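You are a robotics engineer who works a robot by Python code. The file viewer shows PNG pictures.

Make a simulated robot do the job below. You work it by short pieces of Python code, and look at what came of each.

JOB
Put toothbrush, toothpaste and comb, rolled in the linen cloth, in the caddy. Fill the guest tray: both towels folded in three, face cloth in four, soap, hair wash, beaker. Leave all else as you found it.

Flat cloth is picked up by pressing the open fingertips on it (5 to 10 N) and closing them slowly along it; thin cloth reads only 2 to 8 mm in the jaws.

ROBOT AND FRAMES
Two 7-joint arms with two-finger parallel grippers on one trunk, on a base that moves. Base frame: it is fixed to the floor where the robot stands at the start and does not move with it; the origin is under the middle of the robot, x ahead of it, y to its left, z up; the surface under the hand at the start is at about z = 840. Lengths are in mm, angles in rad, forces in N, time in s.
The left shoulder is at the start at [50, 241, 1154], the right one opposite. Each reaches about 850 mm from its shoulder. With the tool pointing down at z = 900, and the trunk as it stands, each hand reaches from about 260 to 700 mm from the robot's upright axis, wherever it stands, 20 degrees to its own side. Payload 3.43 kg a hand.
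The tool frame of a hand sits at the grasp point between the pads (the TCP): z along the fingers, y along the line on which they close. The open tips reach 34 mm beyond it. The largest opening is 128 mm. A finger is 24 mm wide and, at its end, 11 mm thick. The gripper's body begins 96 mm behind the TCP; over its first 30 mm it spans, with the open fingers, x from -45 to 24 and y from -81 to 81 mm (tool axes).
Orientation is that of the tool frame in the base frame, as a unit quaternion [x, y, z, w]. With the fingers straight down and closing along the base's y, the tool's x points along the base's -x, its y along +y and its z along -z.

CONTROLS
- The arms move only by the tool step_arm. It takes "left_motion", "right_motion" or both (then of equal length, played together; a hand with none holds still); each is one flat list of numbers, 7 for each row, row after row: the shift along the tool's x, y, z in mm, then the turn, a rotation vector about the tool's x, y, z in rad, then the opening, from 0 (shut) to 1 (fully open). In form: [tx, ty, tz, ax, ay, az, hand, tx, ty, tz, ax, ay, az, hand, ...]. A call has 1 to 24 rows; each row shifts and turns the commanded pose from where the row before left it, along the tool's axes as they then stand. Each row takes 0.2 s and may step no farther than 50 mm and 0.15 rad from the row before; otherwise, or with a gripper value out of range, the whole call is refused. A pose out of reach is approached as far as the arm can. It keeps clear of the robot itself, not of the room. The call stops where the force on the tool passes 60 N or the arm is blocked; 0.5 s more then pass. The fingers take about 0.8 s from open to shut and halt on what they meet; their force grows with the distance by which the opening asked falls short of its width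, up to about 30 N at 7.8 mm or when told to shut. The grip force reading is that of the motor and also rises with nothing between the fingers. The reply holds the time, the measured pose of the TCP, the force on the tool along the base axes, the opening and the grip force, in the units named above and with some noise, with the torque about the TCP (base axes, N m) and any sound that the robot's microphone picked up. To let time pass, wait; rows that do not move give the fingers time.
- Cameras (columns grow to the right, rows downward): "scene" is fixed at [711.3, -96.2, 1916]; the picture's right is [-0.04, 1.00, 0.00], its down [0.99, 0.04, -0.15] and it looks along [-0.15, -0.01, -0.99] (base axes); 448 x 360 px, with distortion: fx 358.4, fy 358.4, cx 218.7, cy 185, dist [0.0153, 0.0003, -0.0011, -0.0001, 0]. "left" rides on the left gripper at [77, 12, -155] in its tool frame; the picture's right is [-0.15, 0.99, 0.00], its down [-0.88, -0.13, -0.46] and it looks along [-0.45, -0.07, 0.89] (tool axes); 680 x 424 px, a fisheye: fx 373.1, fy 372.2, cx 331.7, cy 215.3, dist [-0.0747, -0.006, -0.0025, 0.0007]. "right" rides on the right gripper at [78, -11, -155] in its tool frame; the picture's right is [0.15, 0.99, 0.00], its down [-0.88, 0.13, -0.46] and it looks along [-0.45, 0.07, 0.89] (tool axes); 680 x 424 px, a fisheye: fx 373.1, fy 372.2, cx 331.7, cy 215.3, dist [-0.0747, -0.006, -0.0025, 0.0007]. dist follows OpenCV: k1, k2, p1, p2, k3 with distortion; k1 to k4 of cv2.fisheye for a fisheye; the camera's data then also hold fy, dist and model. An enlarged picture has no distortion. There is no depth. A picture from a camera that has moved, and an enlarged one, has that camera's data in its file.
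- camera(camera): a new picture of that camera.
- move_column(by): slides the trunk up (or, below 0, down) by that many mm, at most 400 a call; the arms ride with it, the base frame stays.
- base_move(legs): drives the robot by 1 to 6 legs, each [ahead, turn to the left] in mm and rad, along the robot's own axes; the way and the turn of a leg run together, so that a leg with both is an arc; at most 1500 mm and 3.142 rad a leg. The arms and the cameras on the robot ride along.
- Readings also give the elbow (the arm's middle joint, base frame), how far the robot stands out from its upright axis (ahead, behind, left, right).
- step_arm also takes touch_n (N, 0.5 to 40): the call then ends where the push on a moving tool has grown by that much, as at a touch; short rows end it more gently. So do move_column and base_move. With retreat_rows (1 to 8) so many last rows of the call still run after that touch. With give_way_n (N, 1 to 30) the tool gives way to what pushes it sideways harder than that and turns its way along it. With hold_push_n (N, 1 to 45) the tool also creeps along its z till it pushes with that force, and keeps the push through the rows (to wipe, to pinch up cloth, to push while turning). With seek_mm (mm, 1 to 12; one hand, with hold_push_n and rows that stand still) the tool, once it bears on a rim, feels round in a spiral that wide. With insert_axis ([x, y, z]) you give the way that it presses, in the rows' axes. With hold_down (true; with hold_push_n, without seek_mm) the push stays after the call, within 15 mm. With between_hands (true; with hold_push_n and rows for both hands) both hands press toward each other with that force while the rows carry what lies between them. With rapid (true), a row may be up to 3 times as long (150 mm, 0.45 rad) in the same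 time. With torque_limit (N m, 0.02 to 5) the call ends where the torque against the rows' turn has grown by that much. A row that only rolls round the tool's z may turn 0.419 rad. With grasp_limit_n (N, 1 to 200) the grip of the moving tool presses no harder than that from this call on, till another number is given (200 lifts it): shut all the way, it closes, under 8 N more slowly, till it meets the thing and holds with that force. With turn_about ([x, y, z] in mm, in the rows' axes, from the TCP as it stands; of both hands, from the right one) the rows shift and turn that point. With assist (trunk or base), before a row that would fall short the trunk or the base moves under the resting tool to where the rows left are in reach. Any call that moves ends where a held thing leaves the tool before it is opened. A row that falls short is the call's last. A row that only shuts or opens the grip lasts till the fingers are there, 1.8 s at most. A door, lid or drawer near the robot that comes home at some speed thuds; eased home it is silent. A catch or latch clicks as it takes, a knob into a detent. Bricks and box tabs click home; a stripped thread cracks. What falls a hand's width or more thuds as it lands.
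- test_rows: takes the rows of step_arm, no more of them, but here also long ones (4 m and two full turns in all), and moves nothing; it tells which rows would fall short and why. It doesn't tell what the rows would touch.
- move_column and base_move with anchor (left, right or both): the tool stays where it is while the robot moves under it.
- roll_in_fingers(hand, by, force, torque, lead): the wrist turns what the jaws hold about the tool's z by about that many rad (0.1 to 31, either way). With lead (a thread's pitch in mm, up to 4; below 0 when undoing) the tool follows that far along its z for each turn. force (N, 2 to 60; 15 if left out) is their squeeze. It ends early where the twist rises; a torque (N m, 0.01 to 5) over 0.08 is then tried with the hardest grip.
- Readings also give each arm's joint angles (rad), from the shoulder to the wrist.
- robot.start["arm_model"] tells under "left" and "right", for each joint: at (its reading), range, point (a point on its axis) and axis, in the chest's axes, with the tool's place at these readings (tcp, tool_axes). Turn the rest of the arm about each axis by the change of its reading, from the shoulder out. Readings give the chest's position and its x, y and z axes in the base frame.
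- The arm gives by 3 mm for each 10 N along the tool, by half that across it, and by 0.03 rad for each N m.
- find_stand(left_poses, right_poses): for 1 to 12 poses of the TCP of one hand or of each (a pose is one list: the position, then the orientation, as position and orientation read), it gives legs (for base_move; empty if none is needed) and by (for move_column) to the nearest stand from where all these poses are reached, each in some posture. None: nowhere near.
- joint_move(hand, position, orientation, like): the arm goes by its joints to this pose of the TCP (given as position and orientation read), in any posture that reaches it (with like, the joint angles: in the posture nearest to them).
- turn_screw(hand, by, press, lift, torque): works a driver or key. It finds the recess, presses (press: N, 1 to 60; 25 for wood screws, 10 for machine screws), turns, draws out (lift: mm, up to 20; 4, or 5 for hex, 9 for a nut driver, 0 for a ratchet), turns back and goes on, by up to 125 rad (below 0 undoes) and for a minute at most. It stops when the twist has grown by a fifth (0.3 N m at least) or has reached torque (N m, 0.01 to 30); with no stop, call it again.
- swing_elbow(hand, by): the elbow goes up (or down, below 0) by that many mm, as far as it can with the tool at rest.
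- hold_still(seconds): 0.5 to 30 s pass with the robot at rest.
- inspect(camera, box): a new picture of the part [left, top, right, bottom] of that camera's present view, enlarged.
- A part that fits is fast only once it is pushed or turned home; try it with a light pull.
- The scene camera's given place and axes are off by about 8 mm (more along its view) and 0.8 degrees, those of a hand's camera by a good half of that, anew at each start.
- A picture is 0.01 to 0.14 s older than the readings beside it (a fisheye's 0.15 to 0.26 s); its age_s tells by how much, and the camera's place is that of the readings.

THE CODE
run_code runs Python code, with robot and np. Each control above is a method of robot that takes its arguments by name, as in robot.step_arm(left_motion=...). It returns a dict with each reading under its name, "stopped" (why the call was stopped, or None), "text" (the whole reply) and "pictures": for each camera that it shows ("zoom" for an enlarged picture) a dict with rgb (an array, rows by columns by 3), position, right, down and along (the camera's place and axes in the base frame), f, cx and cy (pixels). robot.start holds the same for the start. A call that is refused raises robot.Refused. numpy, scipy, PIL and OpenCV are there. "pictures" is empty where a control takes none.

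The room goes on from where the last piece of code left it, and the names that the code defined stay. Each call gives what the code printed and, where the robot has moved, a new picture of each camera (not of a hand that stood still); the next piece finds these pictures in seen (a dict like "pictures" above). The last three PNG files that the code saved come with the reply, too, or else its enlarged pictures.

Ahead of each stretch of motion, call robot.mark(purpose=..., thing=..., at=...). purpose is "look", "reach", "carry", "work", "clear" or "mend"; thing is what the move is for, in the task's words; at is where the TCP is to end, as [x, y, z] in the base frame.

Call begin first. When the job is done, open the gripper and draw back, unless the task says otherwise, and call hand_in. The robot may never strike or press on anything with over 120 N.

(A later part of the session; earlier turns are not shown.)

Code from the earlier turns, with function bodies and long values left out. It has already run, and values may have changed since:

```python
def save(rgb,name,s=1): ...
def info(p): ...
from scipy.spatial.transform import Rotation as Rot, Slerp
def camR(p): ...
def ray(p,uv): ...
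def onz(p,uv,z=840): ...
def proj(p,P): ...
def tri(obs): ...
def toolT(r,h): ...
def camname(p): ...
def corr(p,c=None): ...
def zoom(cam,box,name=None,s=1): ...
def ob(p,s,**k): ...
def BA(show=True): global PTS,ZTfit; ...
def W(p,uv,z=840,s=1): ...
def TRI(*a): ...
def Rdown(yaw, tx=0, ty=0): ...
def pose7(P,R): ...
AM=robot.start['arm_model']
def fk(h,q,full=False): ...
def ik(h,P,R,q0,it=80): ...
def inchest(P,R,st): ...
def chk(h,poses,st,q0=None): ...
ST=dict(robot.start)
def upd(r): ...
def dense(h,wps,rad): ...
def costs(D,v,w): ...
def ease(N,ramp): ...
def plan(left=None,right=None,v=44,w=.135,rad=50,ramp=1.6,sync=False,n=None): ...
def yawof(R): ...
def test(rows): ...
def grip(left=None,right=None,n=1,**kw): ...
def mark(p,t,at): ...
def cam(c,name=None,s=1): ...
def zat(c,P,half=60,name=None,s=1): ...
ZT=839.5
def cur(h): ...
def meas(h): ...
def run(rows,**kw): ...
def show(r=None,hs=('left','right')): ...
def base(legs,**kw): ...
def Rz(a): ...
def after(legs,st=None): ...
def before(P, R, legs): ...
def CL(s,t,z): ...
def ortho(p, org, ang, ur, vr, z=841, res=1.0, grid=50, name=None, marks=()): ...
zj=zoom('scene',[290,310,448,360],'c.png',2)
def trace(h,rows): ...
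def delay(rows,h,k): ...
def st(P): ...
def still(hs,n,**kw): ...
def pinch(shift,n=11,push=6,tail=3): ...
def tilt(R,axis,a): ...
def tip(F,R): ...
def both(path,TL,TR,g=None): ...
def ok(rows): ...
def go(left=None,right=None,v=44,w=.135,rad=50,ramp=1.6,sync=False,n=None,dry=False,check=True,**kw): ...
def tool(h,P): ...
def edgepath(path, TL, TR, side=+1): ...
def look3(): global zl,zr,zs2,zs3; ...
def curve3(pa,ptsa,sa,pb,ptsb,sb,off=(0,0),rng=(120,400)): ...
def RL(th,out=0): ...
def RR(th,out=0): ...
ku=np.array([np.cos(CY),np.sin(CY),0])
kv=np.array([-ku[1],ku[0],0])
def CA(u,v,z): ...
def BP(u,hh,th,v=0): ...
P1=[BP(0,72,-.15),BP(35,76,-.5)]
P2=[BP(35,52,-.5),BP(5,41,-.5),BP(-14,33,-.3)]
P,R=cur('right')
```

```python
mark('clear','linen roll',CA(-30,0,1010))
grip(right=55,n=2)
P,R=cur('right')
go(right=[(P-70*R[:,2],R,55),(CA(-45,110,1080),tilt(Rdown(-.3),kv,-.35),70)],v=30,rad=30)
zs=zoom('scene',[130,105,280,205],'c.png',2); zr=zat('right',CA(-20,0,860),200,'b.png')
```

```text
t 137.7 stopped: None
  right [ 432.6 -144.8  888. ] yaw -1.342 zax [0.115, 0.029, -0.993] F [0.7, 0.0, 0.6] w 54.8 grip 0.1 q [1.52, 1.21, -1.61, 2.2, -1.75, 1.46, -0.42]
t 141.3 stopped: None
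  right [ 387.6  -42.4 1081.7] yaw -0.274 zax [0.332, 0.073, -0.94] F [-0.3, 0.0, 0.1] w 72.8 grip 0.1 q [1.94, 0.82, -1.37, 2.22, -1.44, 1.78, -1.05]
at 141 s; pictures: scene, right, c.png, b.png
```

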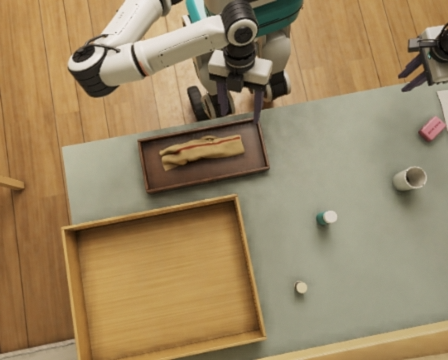

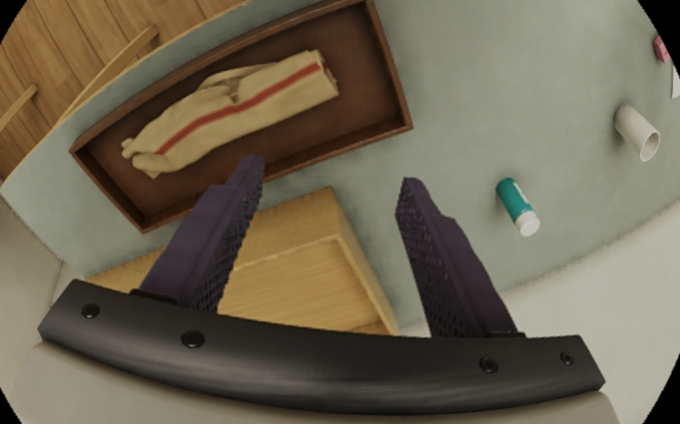

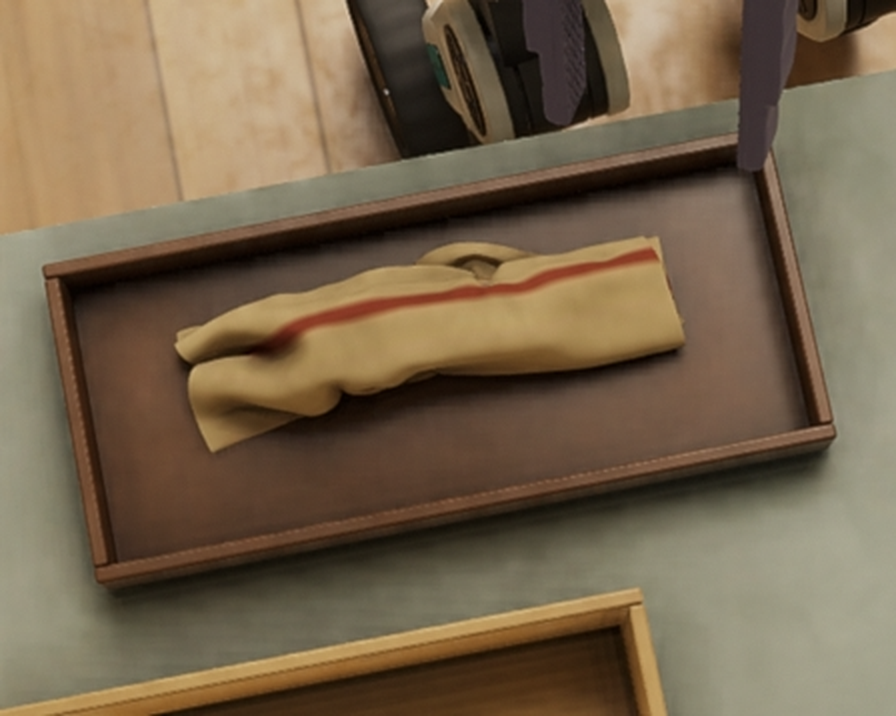

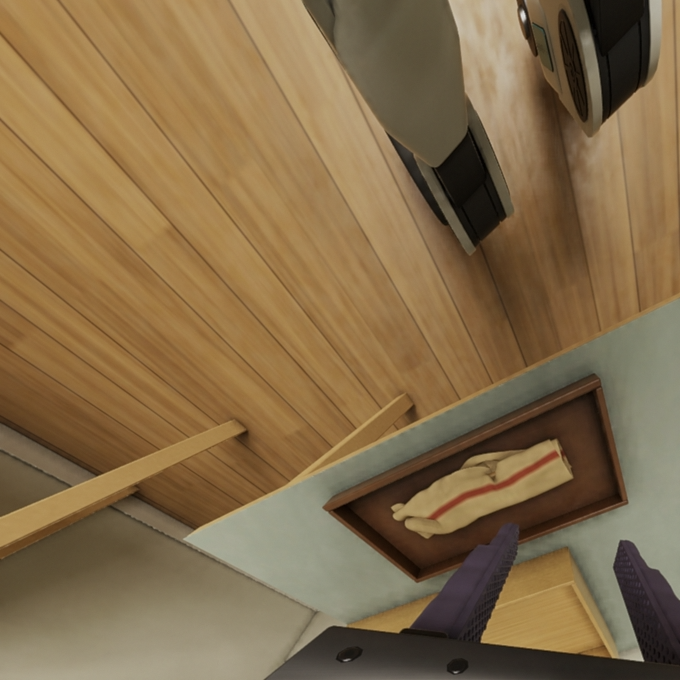

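```python
zr=zoom('right',[110,30,350,190],'a.png'); zr2=zoom('right',[600,0,680,200],'b.png'); zr3=zoom('right',[540,180,680,424],'c.png')
```

```text
at 141 s; pictures: a.png, b.png, c.png
```

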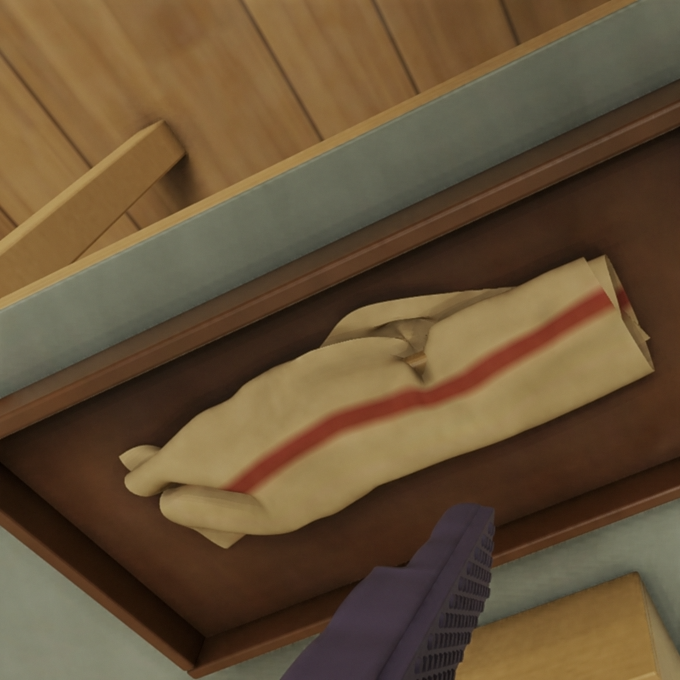

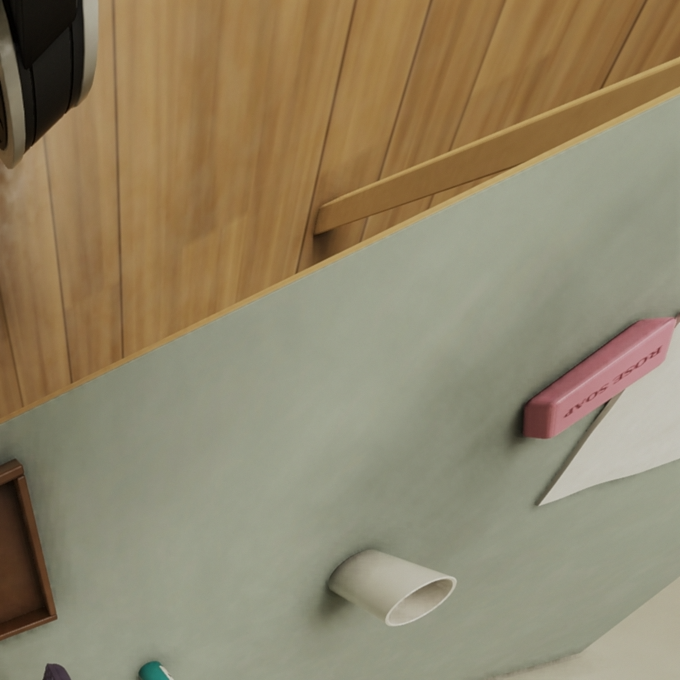

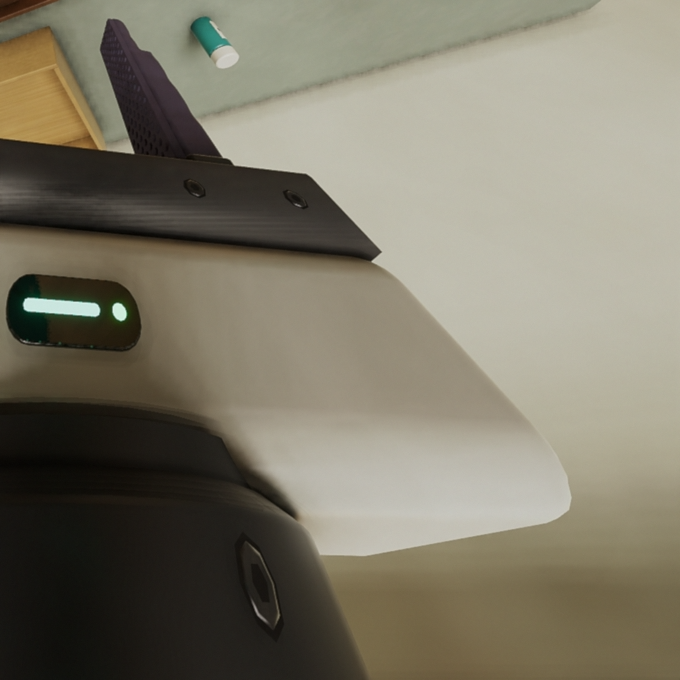

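```python
def Rlook(az,dn):
    # fingers point toward azimuth az, dn below the horizontal, camera on the underside
    return Rz(az)@tilt(Rdown(0),[0,1,0],-(np.pi/2-dn))
print(Rlook(1.7,.65)[:,2].round(2).tolist())
L=[([230,560,1200],Rlook(1.6,.7),60)]; Rr=[([400,-430,1200],Rlook(-1.45,.7),60)]
mark('look','towels',[230,560,1200])
go(L,Rr)
za=zoom('left',[0,0,680,424],'a.png'); zb=zoom('right',[0,0,680,424],'b.png')
```

```text
[-0.1, 0.79, -0.61]
test: 12 right hand would fall short: row 7, 8, 9, 10, 11, 12 (row 7: joint 1, 6 at its end (1 is at the shoulder); short by 4.0 mm and 0.017 rad; another posture of the arm reaches the last pose; with assist the robot looks for a place from which the rows are in reach)

Traceback (most recent call last):
  File "code69", line 7, in <module>
    go(L,Rr)
    ~~^^^^^^
  File "code33", line 10, in go
    if not good: print(b.getvalue()); raise Exception('not in reach')
                                      ^^^^^^^^^^^^^^^^^^^^^^^^^^^^^^^
Exception: not in reach
at 141 s; pictures: scene
```

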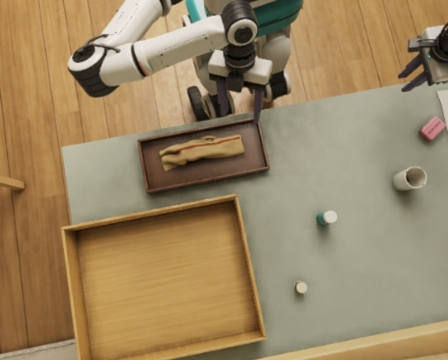

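```python
L=[([250,600,1170],Rlook(1.5,.75),60)]
mark('look','towels',[250,600,1170])
go(L)
za=zoom('left',[0,0,680,424],'a.png')
```

```text
t 144.0 stopped: None
  left [ 249.   599.6 1168.2] yaw 1.503 zax [0.046, 0.732, -0.679] F [0.3, -0.9, -0.2] w 60.3 grip 0.0 q [2.43, 0.98, -2.1, 1.77, -1.92, 1.84, -1.5]
at 144 s; pictures: scene, right, left, a.png
```

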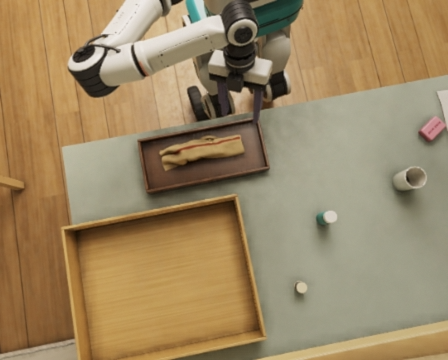

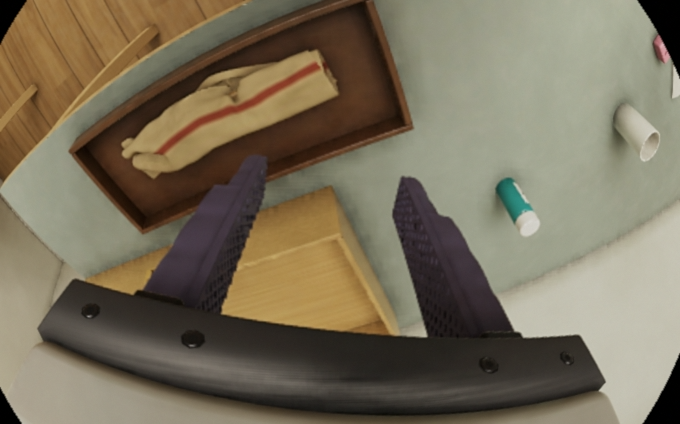

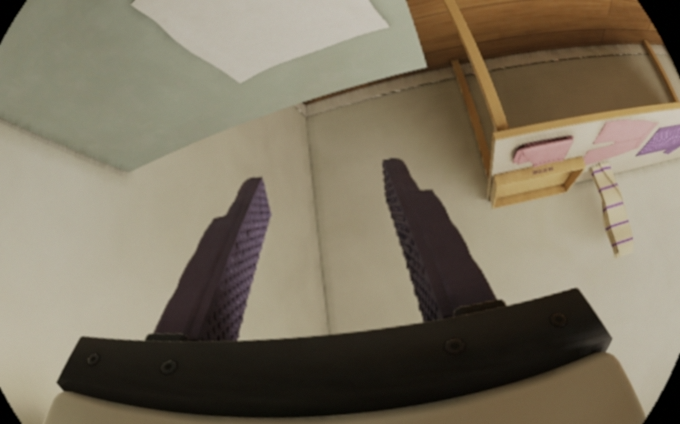

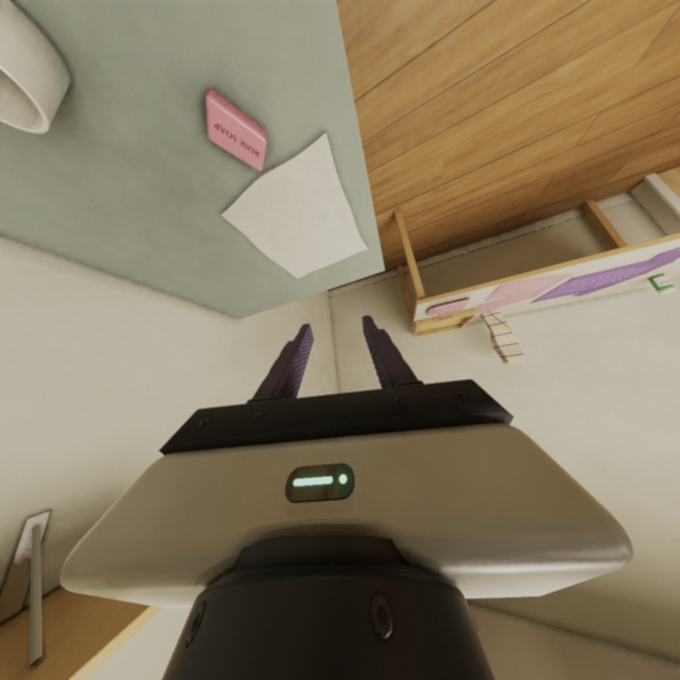

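```python
zb=zoom('left',[480,110,600,215],'a.png'); zc=zoom('left',[570,100,680,265],'b.png'); zd=zoom('left',[110,0,420,110],'c.png')
```

```text
at 144 s; pictures: a.png, b.png, c.png
```

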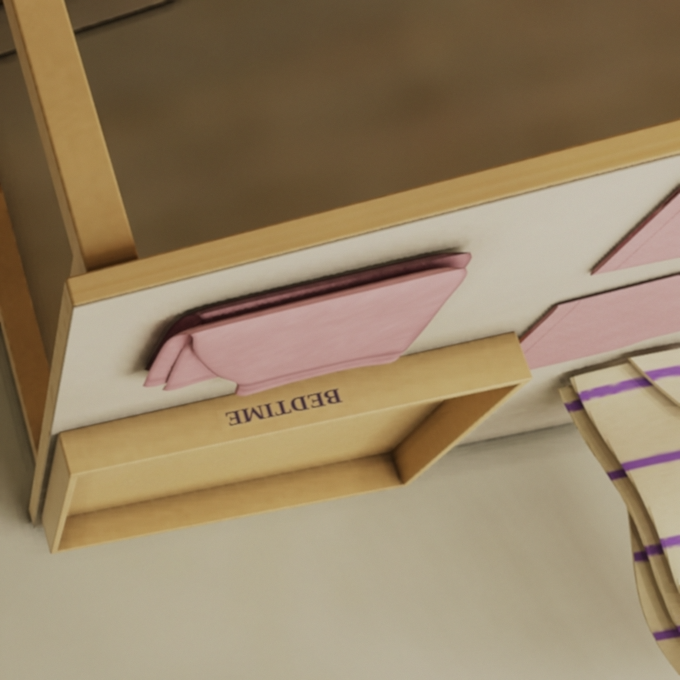

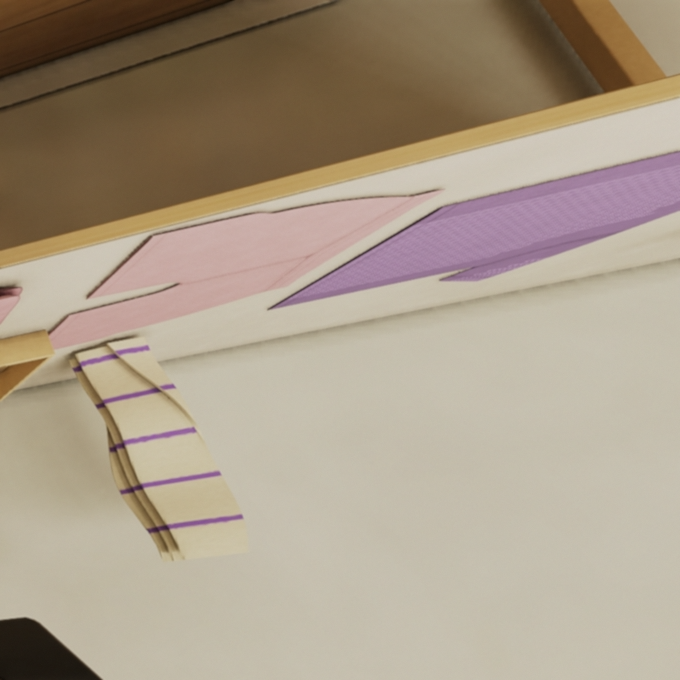

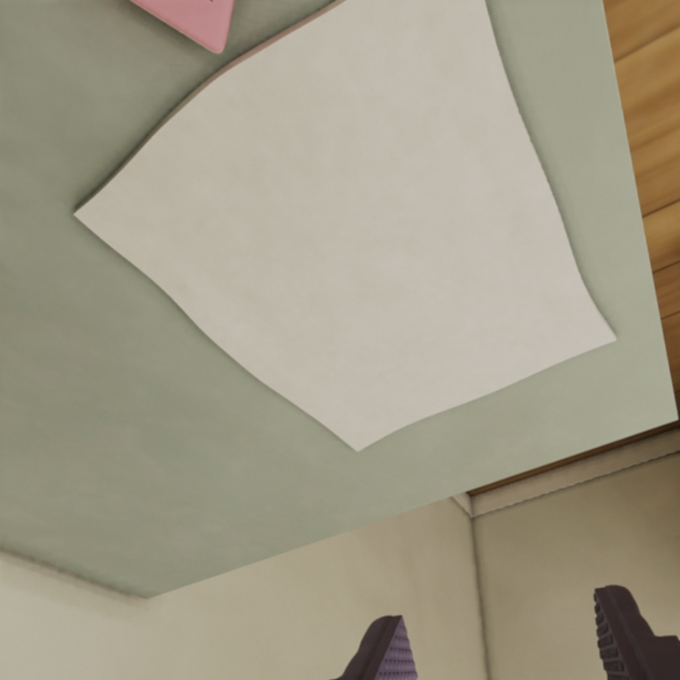

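```python
print('face cloth',W(zd,[[74,214],[358,451],[617,339]],843),W(za,[[326,132]],843),'table corners',W(zd,[[150,598],[678,421]],ZT))
for p,az,dn in [([480,-450,1120],-1.2,.75),([450,-550,1100],-1.3,.75),([400,-600,1120],-1.4,.75),([500,-500,1150],-1.0,.7)]:
    print(p,az); go(right=[(p,Rlook(az,dn),70)],dry=True)
for p,az,dn in [([-150,750,1170],2.7,.75),([-250,700,1170],2.9,.75),([-100,750,1170],2.5,.75)]:
    print(p,az); go(left=[([100,720,1170],Rlook(2.0,.75)),(p,Rlook(az,dn),60)],dry=True)
```

```text
face cloth [[471.4 650.4 843. ]
 [403.3 888.9 843. ]
 [160.  824.4 843. ]] [[227.4 584.7 843. ]] table corners [[ 787.2 1091.3  839.5]
 [  98.6  943.7  839.5]]
[480, -450, 1120] -1.2
test: 12 right hand would fall short: row 9, 10, 11, 12 (row 9: joint 1, 3, 6 at its end (1 is at the shoulder); short by 35.0 mm and 0.087 rad; another posture of the arm reaches the last pose; with assist the robot looks for a place from which the rows are in reach)
[450, -550, 1100] -1.3
test: 14 right hand would fall short: row 8, 9, 10, 11, 12, 13, 14 (row 8: joint 1, 6 at its end (1 is at the shoulder); short by 35.0 mm and 0.087 rad; another posture of the arm reaches the last pose; with assist the robot looks for a place from which the rows are in reach)
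[400, -600, 1120] -1.4
test: 15 right hand would fall short: row 7, 8, 9, 10, 11, 12, 13, 14, 15 (row 7: joint 1, 6 at its end (1 is at the shoulder); short by 17.0 mm and 0.035 rad; another posture of the arm reaches the last pose; with assist the robot looks for a place from which the rows are in reach)
[500, -500, 1150] -1.0
test: 13 right hand would fall short: row 8, 9, 10, 11, 12, 13 (row 8: joint 1, 6 at its end (1 is at the shoulder); short by 14.0 mm and 0.017 rad; another posture of the arm reaches the last pose; with assist the robot looks for a place from which the rows are in reach)
[-150, 750, 1170] 2.7
test: 12 left hand would fall short: row 7, 8, 9, 10, 11 (row 7: joint 3, 6 at its end (1 is at the shoulder); short by 22.0 mm and 0.052 rad; another posture of the arm reaches the last pose; with assist the robot looks for a place from which the rows are in reach)
[-250, 700, 1170] 2.9
test: 14 left hand would fall short: row 7, 8, 9, 10, 11, 12, 13 (row 7: joint 3, 6 at its end (1 is at the shoulder); short by 39.0 mm and 0.105 rad; another posture of the arm reaches the last pose; with assist the robot looks for a place from which the rows are in reach)
[-100, 750, 1170] 2.5
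test: 11 left hand would fall short: row 7, 8, 9, 10, 11 (row 7: joint 3, 6 at its end (1 is at the shoulder); short by 14.0 mm and 0.035 rad; another posture of the arm reaches the last pose; with assist the robot looks for a place from which the rows are in reach)
at 144 s; pictures: scene
```

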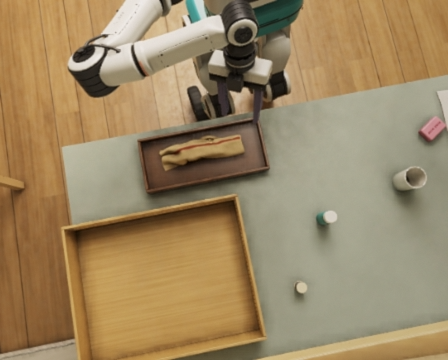

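```python
def stand(): 
    x,y,t=ST['robot x, y, heading']; c=ST['chest position']; return (c[0],c[1],t,c[2])
def fkw(h,q,s=None):
    x,y,t,z=stand() if s is None else s; P,T=fk(h,q); return Rz(t)@P+[x,y,z],Rz(t)@T
CAMT={'left':(np.array([77,12,-155.]),np.array([[-.15,.99,0],[-.88,-.13,-.46],[-.45,-.07,.89]])),'right':(np.array([78,-11,-155.]),np.array([[.15,.99,0],[-.88,.13,-.46],[-.45,.07,.89]]))}
def vis(h,P,R,X):
    o,A=CAMT[h]; c=(np.array(X,float)-(P+R@o))@R@A.T
    if (c[:,2]<=0).any(): return False
    x=c[:,0]/c[:,2]; y=c[:,1]/c[:,2]
    return bool(((np.abs(x)<1.7)&(y>-1.7)&(y<.25)).all())
rng=np.random.default_rng(0)
def search(h,X,n=4000):
    q0=np.array(ST[h+'_joint angles']); lo,hi=np.array(AM[h]['range']).T; P0,R0=meas(h); out=[]
    for i in range(n):
        q=np.clip(q0+rng.normal(size=7)*[.2,.4,.2,.4,.6,.6,.9],lo+.2,hi-.2); P,R=fkw(h,q)
        if P[2]>1060 and vis(h,P,R,X): out.append((np.linalg.norm(P-P0)/300+Rot.from_matrix(R0.T@R).magnitude(),P,R,q))
    out.sort(key=lambda a:a[0]); return out
oR=search('right',[[500,-1350,850],[-100,-1450,1200],[-900,-1500,850]],9000); oL=search('left',[[-900,1300,850],[-2200,300,1100],[-1800,-900,850]],9000)
for h,o in(('right',oR),('left',oL)):
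    print(h,len(o))
    for c,P,R,q in o[:5]:
        print(round(c,2),P,R[:,2].round(2).tolist(),q.round(2).tolist()); go(**{h:[(P,R)]},dry=True)
```

```text
right 29
1.82 [ 148.1  -39.7 1077.3] [-0.39, -0.52, -0.76] [1.85, 0.26, -1.44, 2.04, -0.55, 1.81, -0.73]
test: 10 right hand would fall short: row 9, 10 (row 9: the arm would meet the robot's body; short by 24.0 mm and 0.105 rad; no clear posture reaches the last pose from here; it does with the base -100.0 mm ahead and 0.0 to the left; with assist the robot looks for a place from which the rows are in reach)
1.95 [ 126.6 -126.1 1071.7] [-0.31, -0.64, -0.7] [1.81, 0.33, -1.4, 2.31, -0.47, 1.81, -0.31]
test: 10 right hand would fall short: row 8, 9, 10 (row 8: the arm would meet the robot's body; short by 25.0 mm and 0.087 rad; no clear posture reaches the last pose from here; it does with the base -100.0 mm ahead and 0.0 to the left; with assist the robot looks for a place from which the rows are in reach)
1.99 [ 126.7 -104.9 1077.3] [-0.36, -0.56, -0.75] [1.76, 0.34, -1.32, 2.27, -0.5, 1.81, -0.72]
test: 10 right hand would fall short: row 8, 9, 10 (row 8: the arm would meet the robot's body; short by 5.0 mm and 0.017 rad; no clear posture reaches the last pose from here; it does with the base -100.0 mm ahead and 0.0 to the left; with assist the robot looks for a place from which the rows are in reach)
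2.12 [  84.8 -150.8 1099.3] [0.19, -0.78, -0.6] [2.09, -0.18, -1.33, 2.31, -0.29, 1.81, 0.62]
test: 10 right hand would fall short: row 4, 5, 6, 7, 8, 9, 10 (row 4: the arm would meet the robot's body; short by 5.0 mm and 0.017 rad; no clear posture reaches the last pose from here; it does with the base -200.0 mm ahead and 0.0 to the left; with assist the robot looks for a place from which the rows are in reach)
2.16 [ 114.7 -145.6 1114.3] [-0.38, -0.66, -0.65] [1.91, 0.4, -1.37, 2.31, -0.27, 1.81, -0.68]
test: 11 right hand would fall short: row 9, 10, 11 (row 9: the arm would meet the robot's body; short by 30.0 mm and 0.122 rad; no clear posture reaches the last pose from here; it does with the base -100.0 mm ahead and 0.0 to the left; with assist the robot looks for a place from which the rows are in reach)
left 1
3.39 [  91.7  209.1 1061.3] [-0.78, -0.3, -0.56] [2.27, 0.61, -2.26, 2.02, -0.29, 1.68, 0.85]
test: 16 every row is in reach
at 144 s; pictures: scene
```

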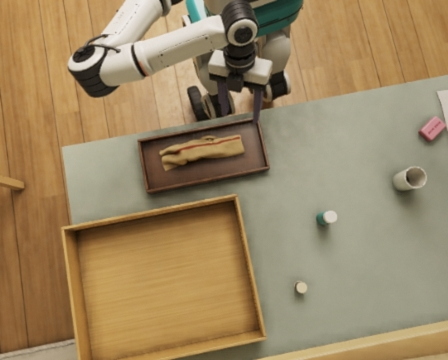

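```python
for p,az,dn in [([520,-330,1120],-.7,.75),([520,-250,1100],-.5,.72),([540,-200,1100],-.3,.72),([560,-400,1100],-.8,.75)]:
    print(p,az); go(right=[(p,Rlook(az,dn),70)],dry=True)
```

```text
[520, -330, 1120] -0.7
test: 9 every row is in reach
[520, -250, 1100] -0.5
test: 8 every row is in reach
[540, -200, 1100] -0.3
test: 7 every row is in reach
[560, -400, 1100] -0.8
test: 11 every row is in reach
at 144 s; pictures: scene
```

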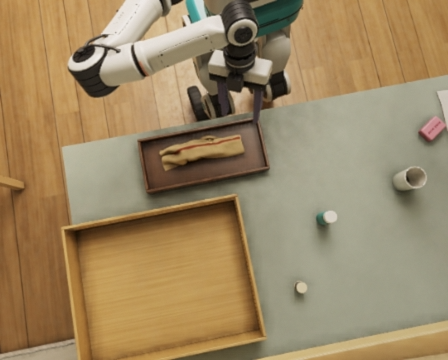

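```python
mark('look','towels',[70,-610,1120])
go(right=[([520,-250,1120],Rlook(-.5,.72),70)])
base([[0,-1.15]])
zb=zoom('right',[0,0,680,424],'b.png'); za=zoom('left',[0,0,680,424],'a.png')
```

```text
t 146.0 stopped: None
  right [ 518.3 -251.4 1118.6] yaw -0.506 zax [0.656, -0.366, -0.659] F [0.0, 0.1, -0.5] w 69.8 grip 0.0 q [2.19, 1.24, -1.77, 2.27, -2.02, 1.96, -1.46]
t 149.3 stopped: None
  left [ 648.6  -16.4 1168.8] yaw 0.365 zax [0.684, 0.262, -0.681] F [-0.1, -0.2, -0.4] w 60.3 grip 0.0 q [2.43, 0.98, -2.1, 1.77, -1.92, 1.83, -1.5]
  right [  -9. -618. 1118.] yaw -1.639 zax [-0.053, -0.751, -0.658] F [0.3, 0.0, -0.4] w 69.8 grip 0.1 q [2.18, 1.24, -1.76, 2.27, -2.03, 1.96, -1.46]
  base [-34.9, -19.0, -0.747] chest [-31.8, -20.8, 1149.9] out [545.0, 280.0, 561.0, 591.0]
at 149 s; pictures: scene, right, left, b.png, a.png
```

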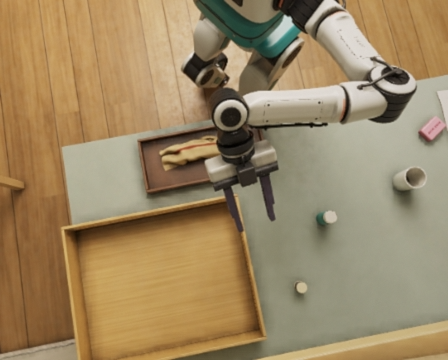

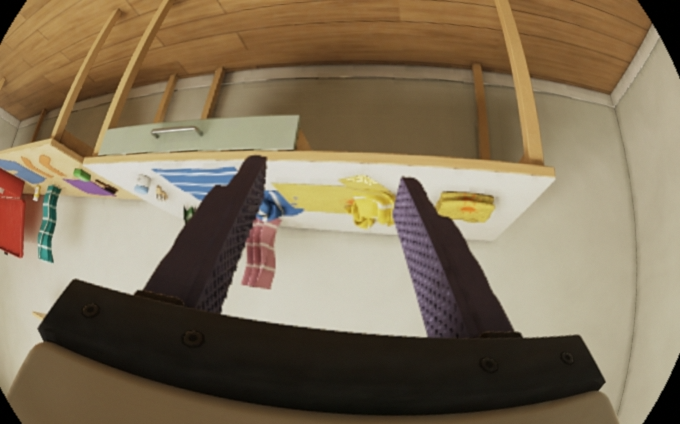

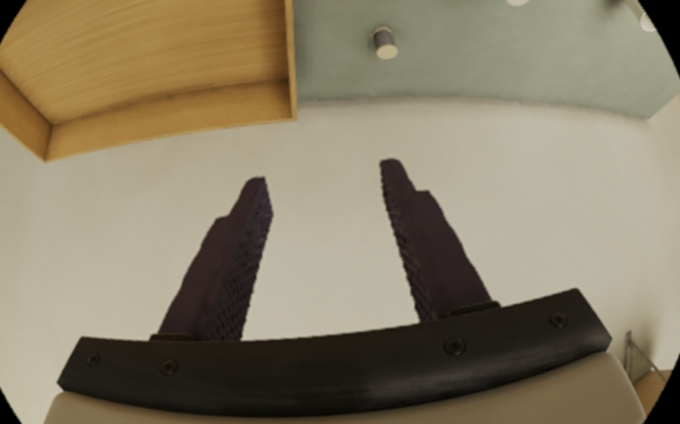

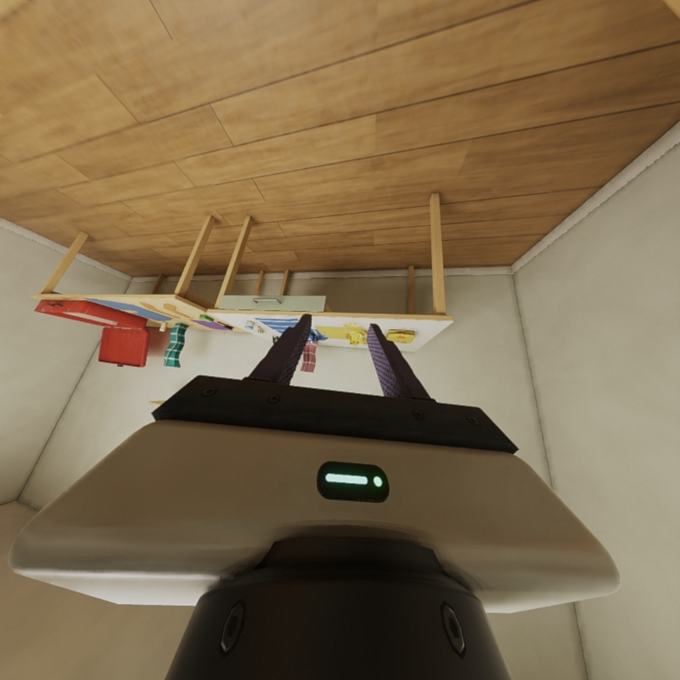

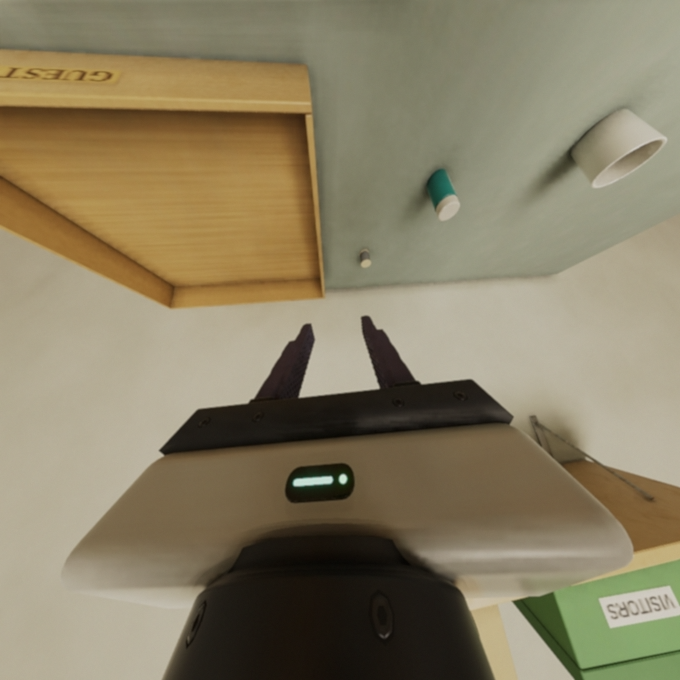

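```python
zb=zoom('right',[120,120,320,300],'a.png'); zc=zoom('right',[260,140,520,260],'b.png'); zd=zoom('right',[0,120,130,290],'c.png')
```

```text
at 149 s; pictures: a.png, b.png, c.png
```

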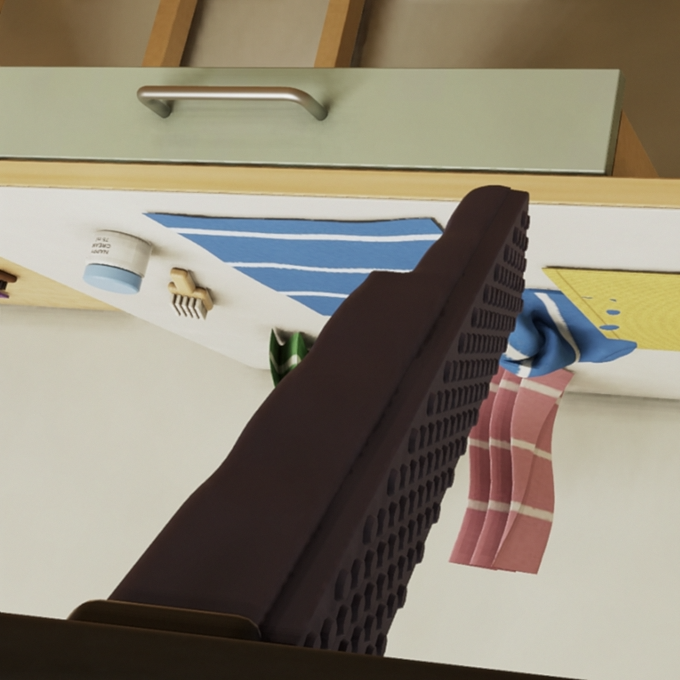

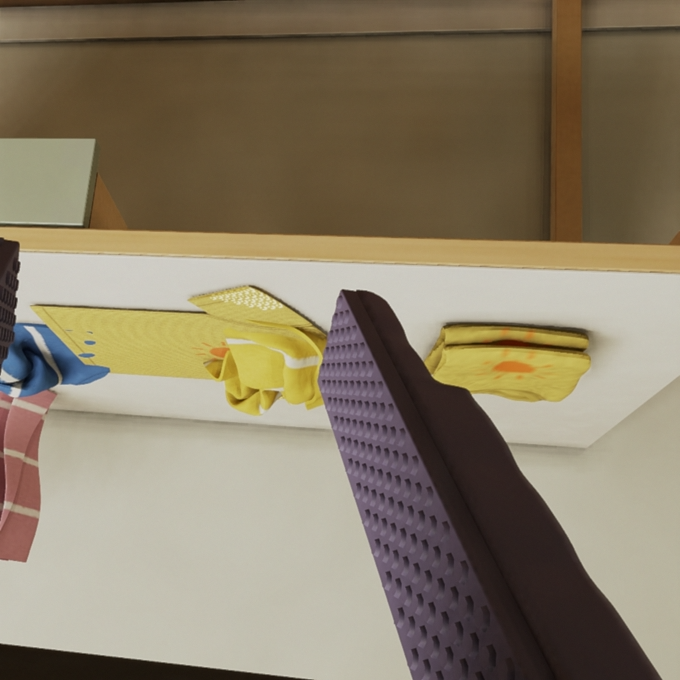

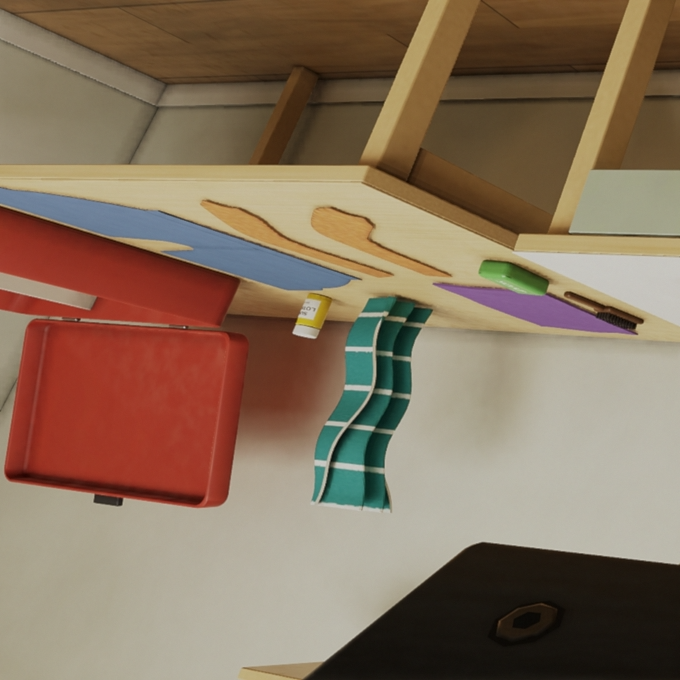

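```python
zb=zoom('left',[540,300,680,424],'a.png'); print(info(zb))
for uv in [(533,418),(650,497),(560,592),(680,545),(515,601),(490,640)]:
    q=corr(za); d=ray(q,[uv])[0]; 
    for U in (1020,820):
        k=(U-q['position']@ku)/(d@ku); X=q['position']+k*d; print(uv,U,'v',round(X@kv),'z',round(X[2]),end=' | ')
    print()
for z in (1300,1400,1500):
    X=W(zj,[[0,660],[895,475],[0,612],[895,428],[260,714],[895,612]],z,2); print(z,np.c_[X@ku,X@kv].round().tolist())
```

```text
{'position': [488.0, -64.6, 1220.2], 'right': [-0.2601, 0.9595, 0.1082], 'down': [0.2967, -0.0273, 0.9546], 'along': [0.9189, 0.2804, -0.2776], 'f': 362.8, 'cx': -98.2, 'cy': -98.2, 'age_s': 0.229, 'cam': 'left'}
(533, 418) 1020 v 489 z 1389 | (533, 418) 820 v 251 z 1327 | 
(650, 497) 1020 v 758 z 1641 | (650, 497) 820 v 423 z 1488 | 
(560, 592) 1020 v 368 z 1789 | (560, 592) 820 v 173 z 1583 | 
(680, 545) 1020 v 772 z 1754 | (680, 545) 820 v 432 z 1561 | 
(515, 601) 1020 v 240 z 1787 | (515, 601) 820 v 92 z 1581 | 
(490, 640) 1020 v 150 z 1840 | (490, 640) 820 v 34 z 1615 | 
1300 [[886.0, -172.0], [889.0, 94.0], [873.0, -169.0], [876.0, 98.0], [915.0, -103.0], [925.0, 83.0]]
1400 [[851.0, -185.0], [854.0, 38.0], [841.0, -183.0], [843.0, 41.0], [876.0, -127.0], [884.0, 29.0]]
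1500 [[817.0, -198.0], [819.0, -18.0], [808.0, -196.0], [810.0, -15.0], [836.0, -151.0], [843.0, -25.0]]
at 149 s; pictures: a.png
```

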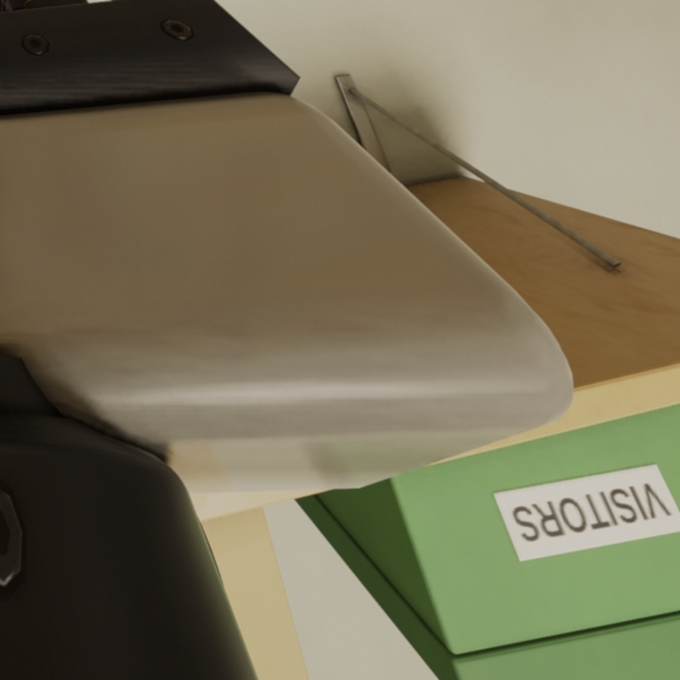

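```python
zb=zoom('scene',[150,350,448,360],'a.png',2); print(info(zb))
zc=zoom('scene',[438,100,448,360],'b.png',2); print(info(zc))
zd=zoom('left',[400,380,680,424],'c.png'); print(info(zd))
```

```text
{'position': [711.3, -96.2, 1916.0], 'right': [-0.039, 0.9992, 0.0], 'down': [0.9878, 0.0386, -0.1511], 'along': [-0.151, -0.0059, -0.9885], 'f': 542.5, 'cx': 103.7, 'cy': 78.4, 'age_s': 0.049, 'cam': 'scene'}
{'position': [711.3, -96.2, 1916.0], 'right': [-0.039, 0.9992, 0.0], 'down': [0.9878, 0.0386, -0.1511], 'along': [-0.151, -0.0059, -0.9885], 'f': 497.8, 'cx': 126.8, 'cy': 116.9, 'age_s': 0.049, 'cam': 'scene'}
{'position': [488.0, -64.6, 1220.2], 'right': [-0.2601, 0.9595, 0.1082], 'down': [0.2967, -0.0273, 0.9546], 'along': [0.9189, 0.2804, -0.2776], 'f': 350.2, 'cx': -71.2, 'cy': -71.2, 'age_s': 0.229, 'cam': 'left'}
at 149 s; pictures: a.png, b.png, c.png
```

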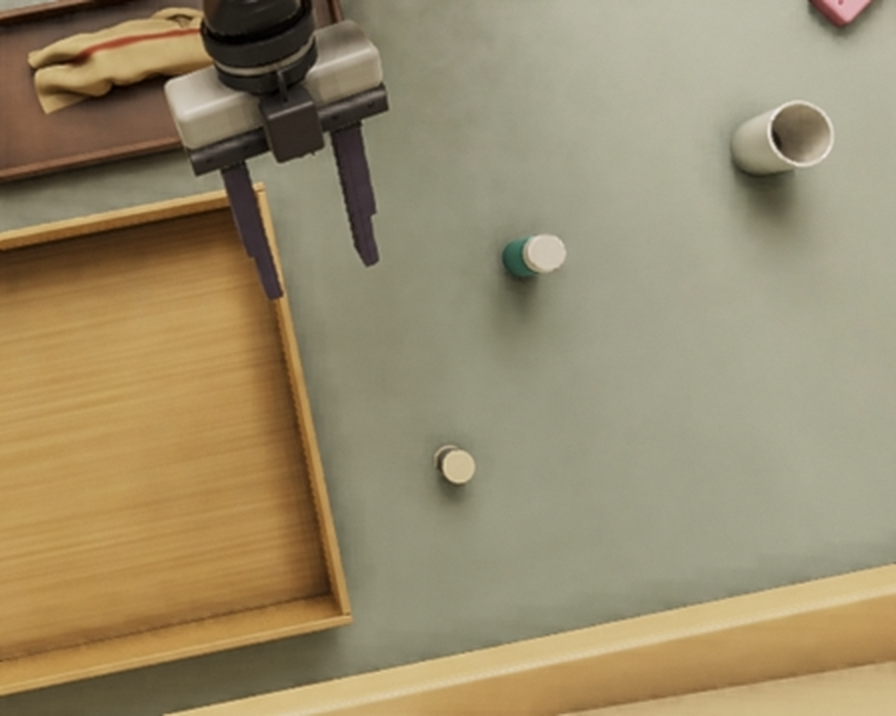

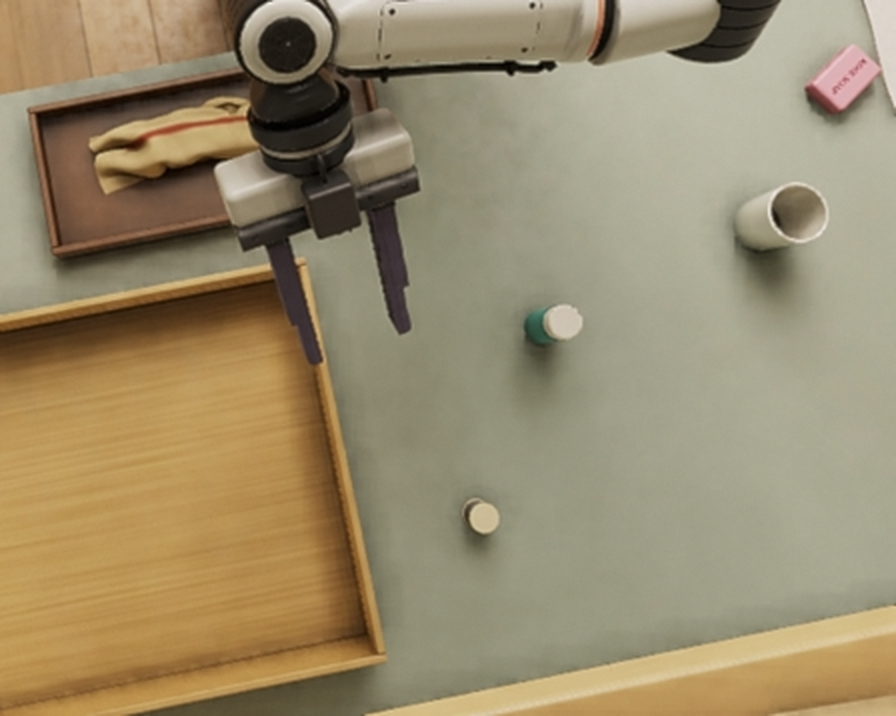

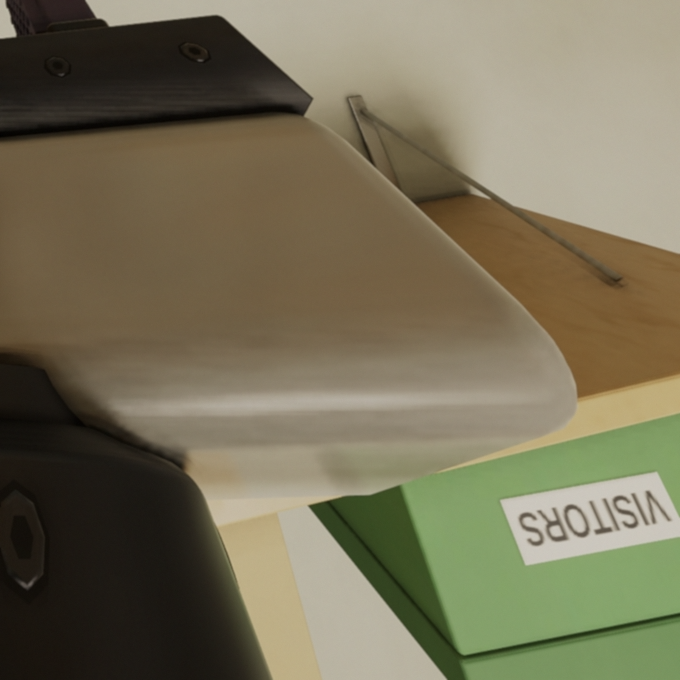

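```python
mark('look','towels',[-600,-100,1120])
base([[0,-1.45]])
zb=zoom('right',[0,0,680,424],'b.png'); za=zoom('left',[0,0,680,424],'a.png')
```

```text
t 153.3 stopped: None
  left [  75.6 -693.6 1169.2] yaw -1.056 zax [0.361, -0.637, -0.681] F [0.3, 0.5, 0.2] w 60.3 grip 0.0 q [2.43, 0.98, -2.1, 1.77, -1.92, 1.83, -1.5]
  right [-620.2 -135.6 1118.5] yaw -3.060 zax [-0.749, -0.059, -0.66] F [-0.2, 1.0, 0.0] w 69.8 grip 0.1 q [2.18, 1.24, -1.76, 2.27, -2.03, 1.96, -1.46]
  base [-33.4, -21.1, -2.175] chest [-32.0, -20.9, 1149.9] out [546.0, 280.0, 561.0, 591.0]
at 153 s; pictures: scene, right, left, b.png, a.png
```

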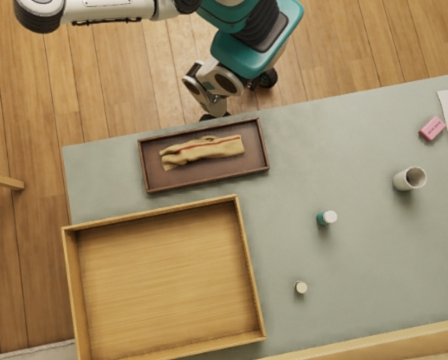

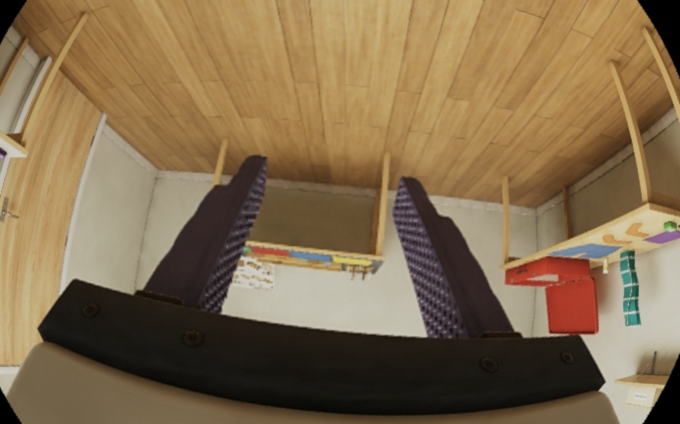

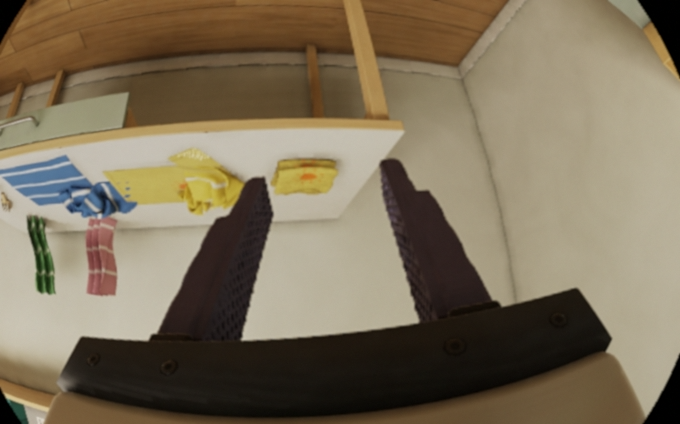

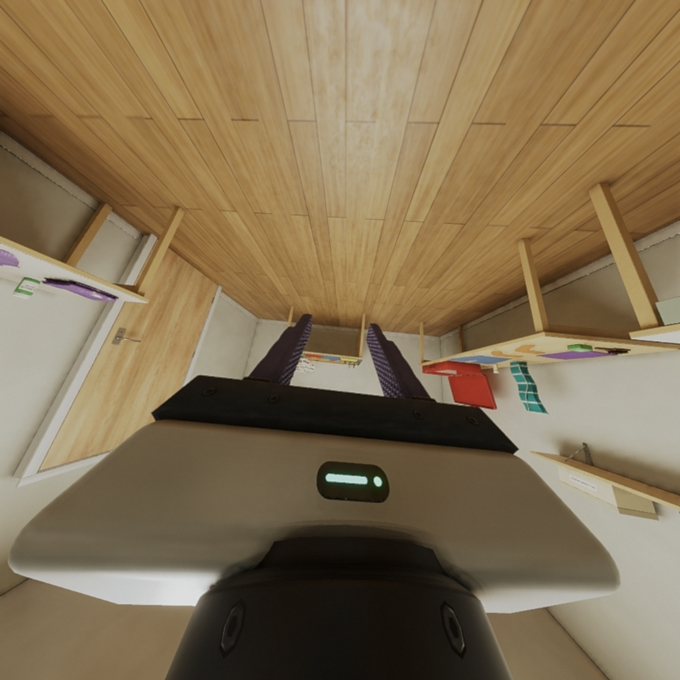

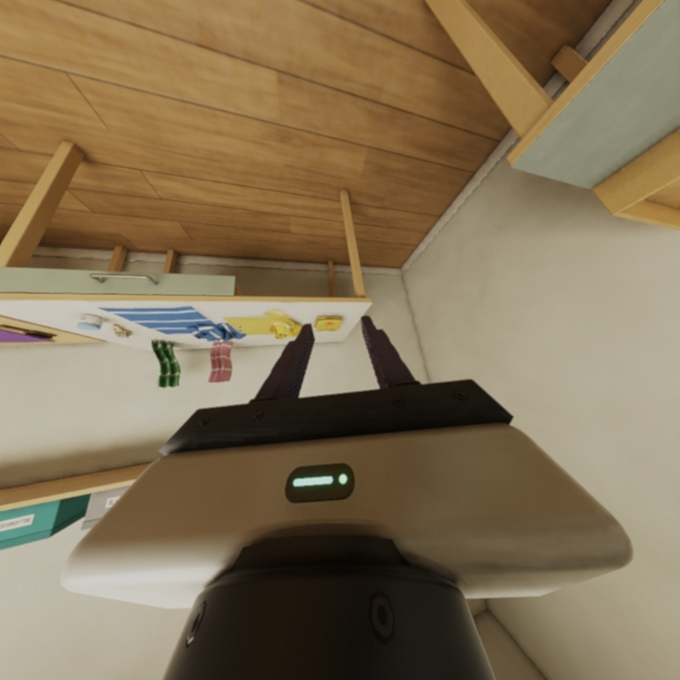

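```python
zc=zoom('right',[232,225,322,300]); zd=zoom('right',[305,230,395,305]); save(np.hstack([zc['rgb'],zd['rgb']])[::-1,::-1],'a.png')
ze=zoom('left',[0,130,150,310]); zf=zoom('left',[90,120,360,260]); save(np.hstack([ze['rgb'],zf['rgb']])[::-1,::-1],'b.png')
zg=zoom('right',[0,110,40,230]); zh=zoom('right',[560,180,680,340]); save(np.hstack([zg['rgb'],zh['rgb']])[::-1,::-1],'c.png')
```

```text
at 153 s; pictures: a.png, b.png, c.png
```

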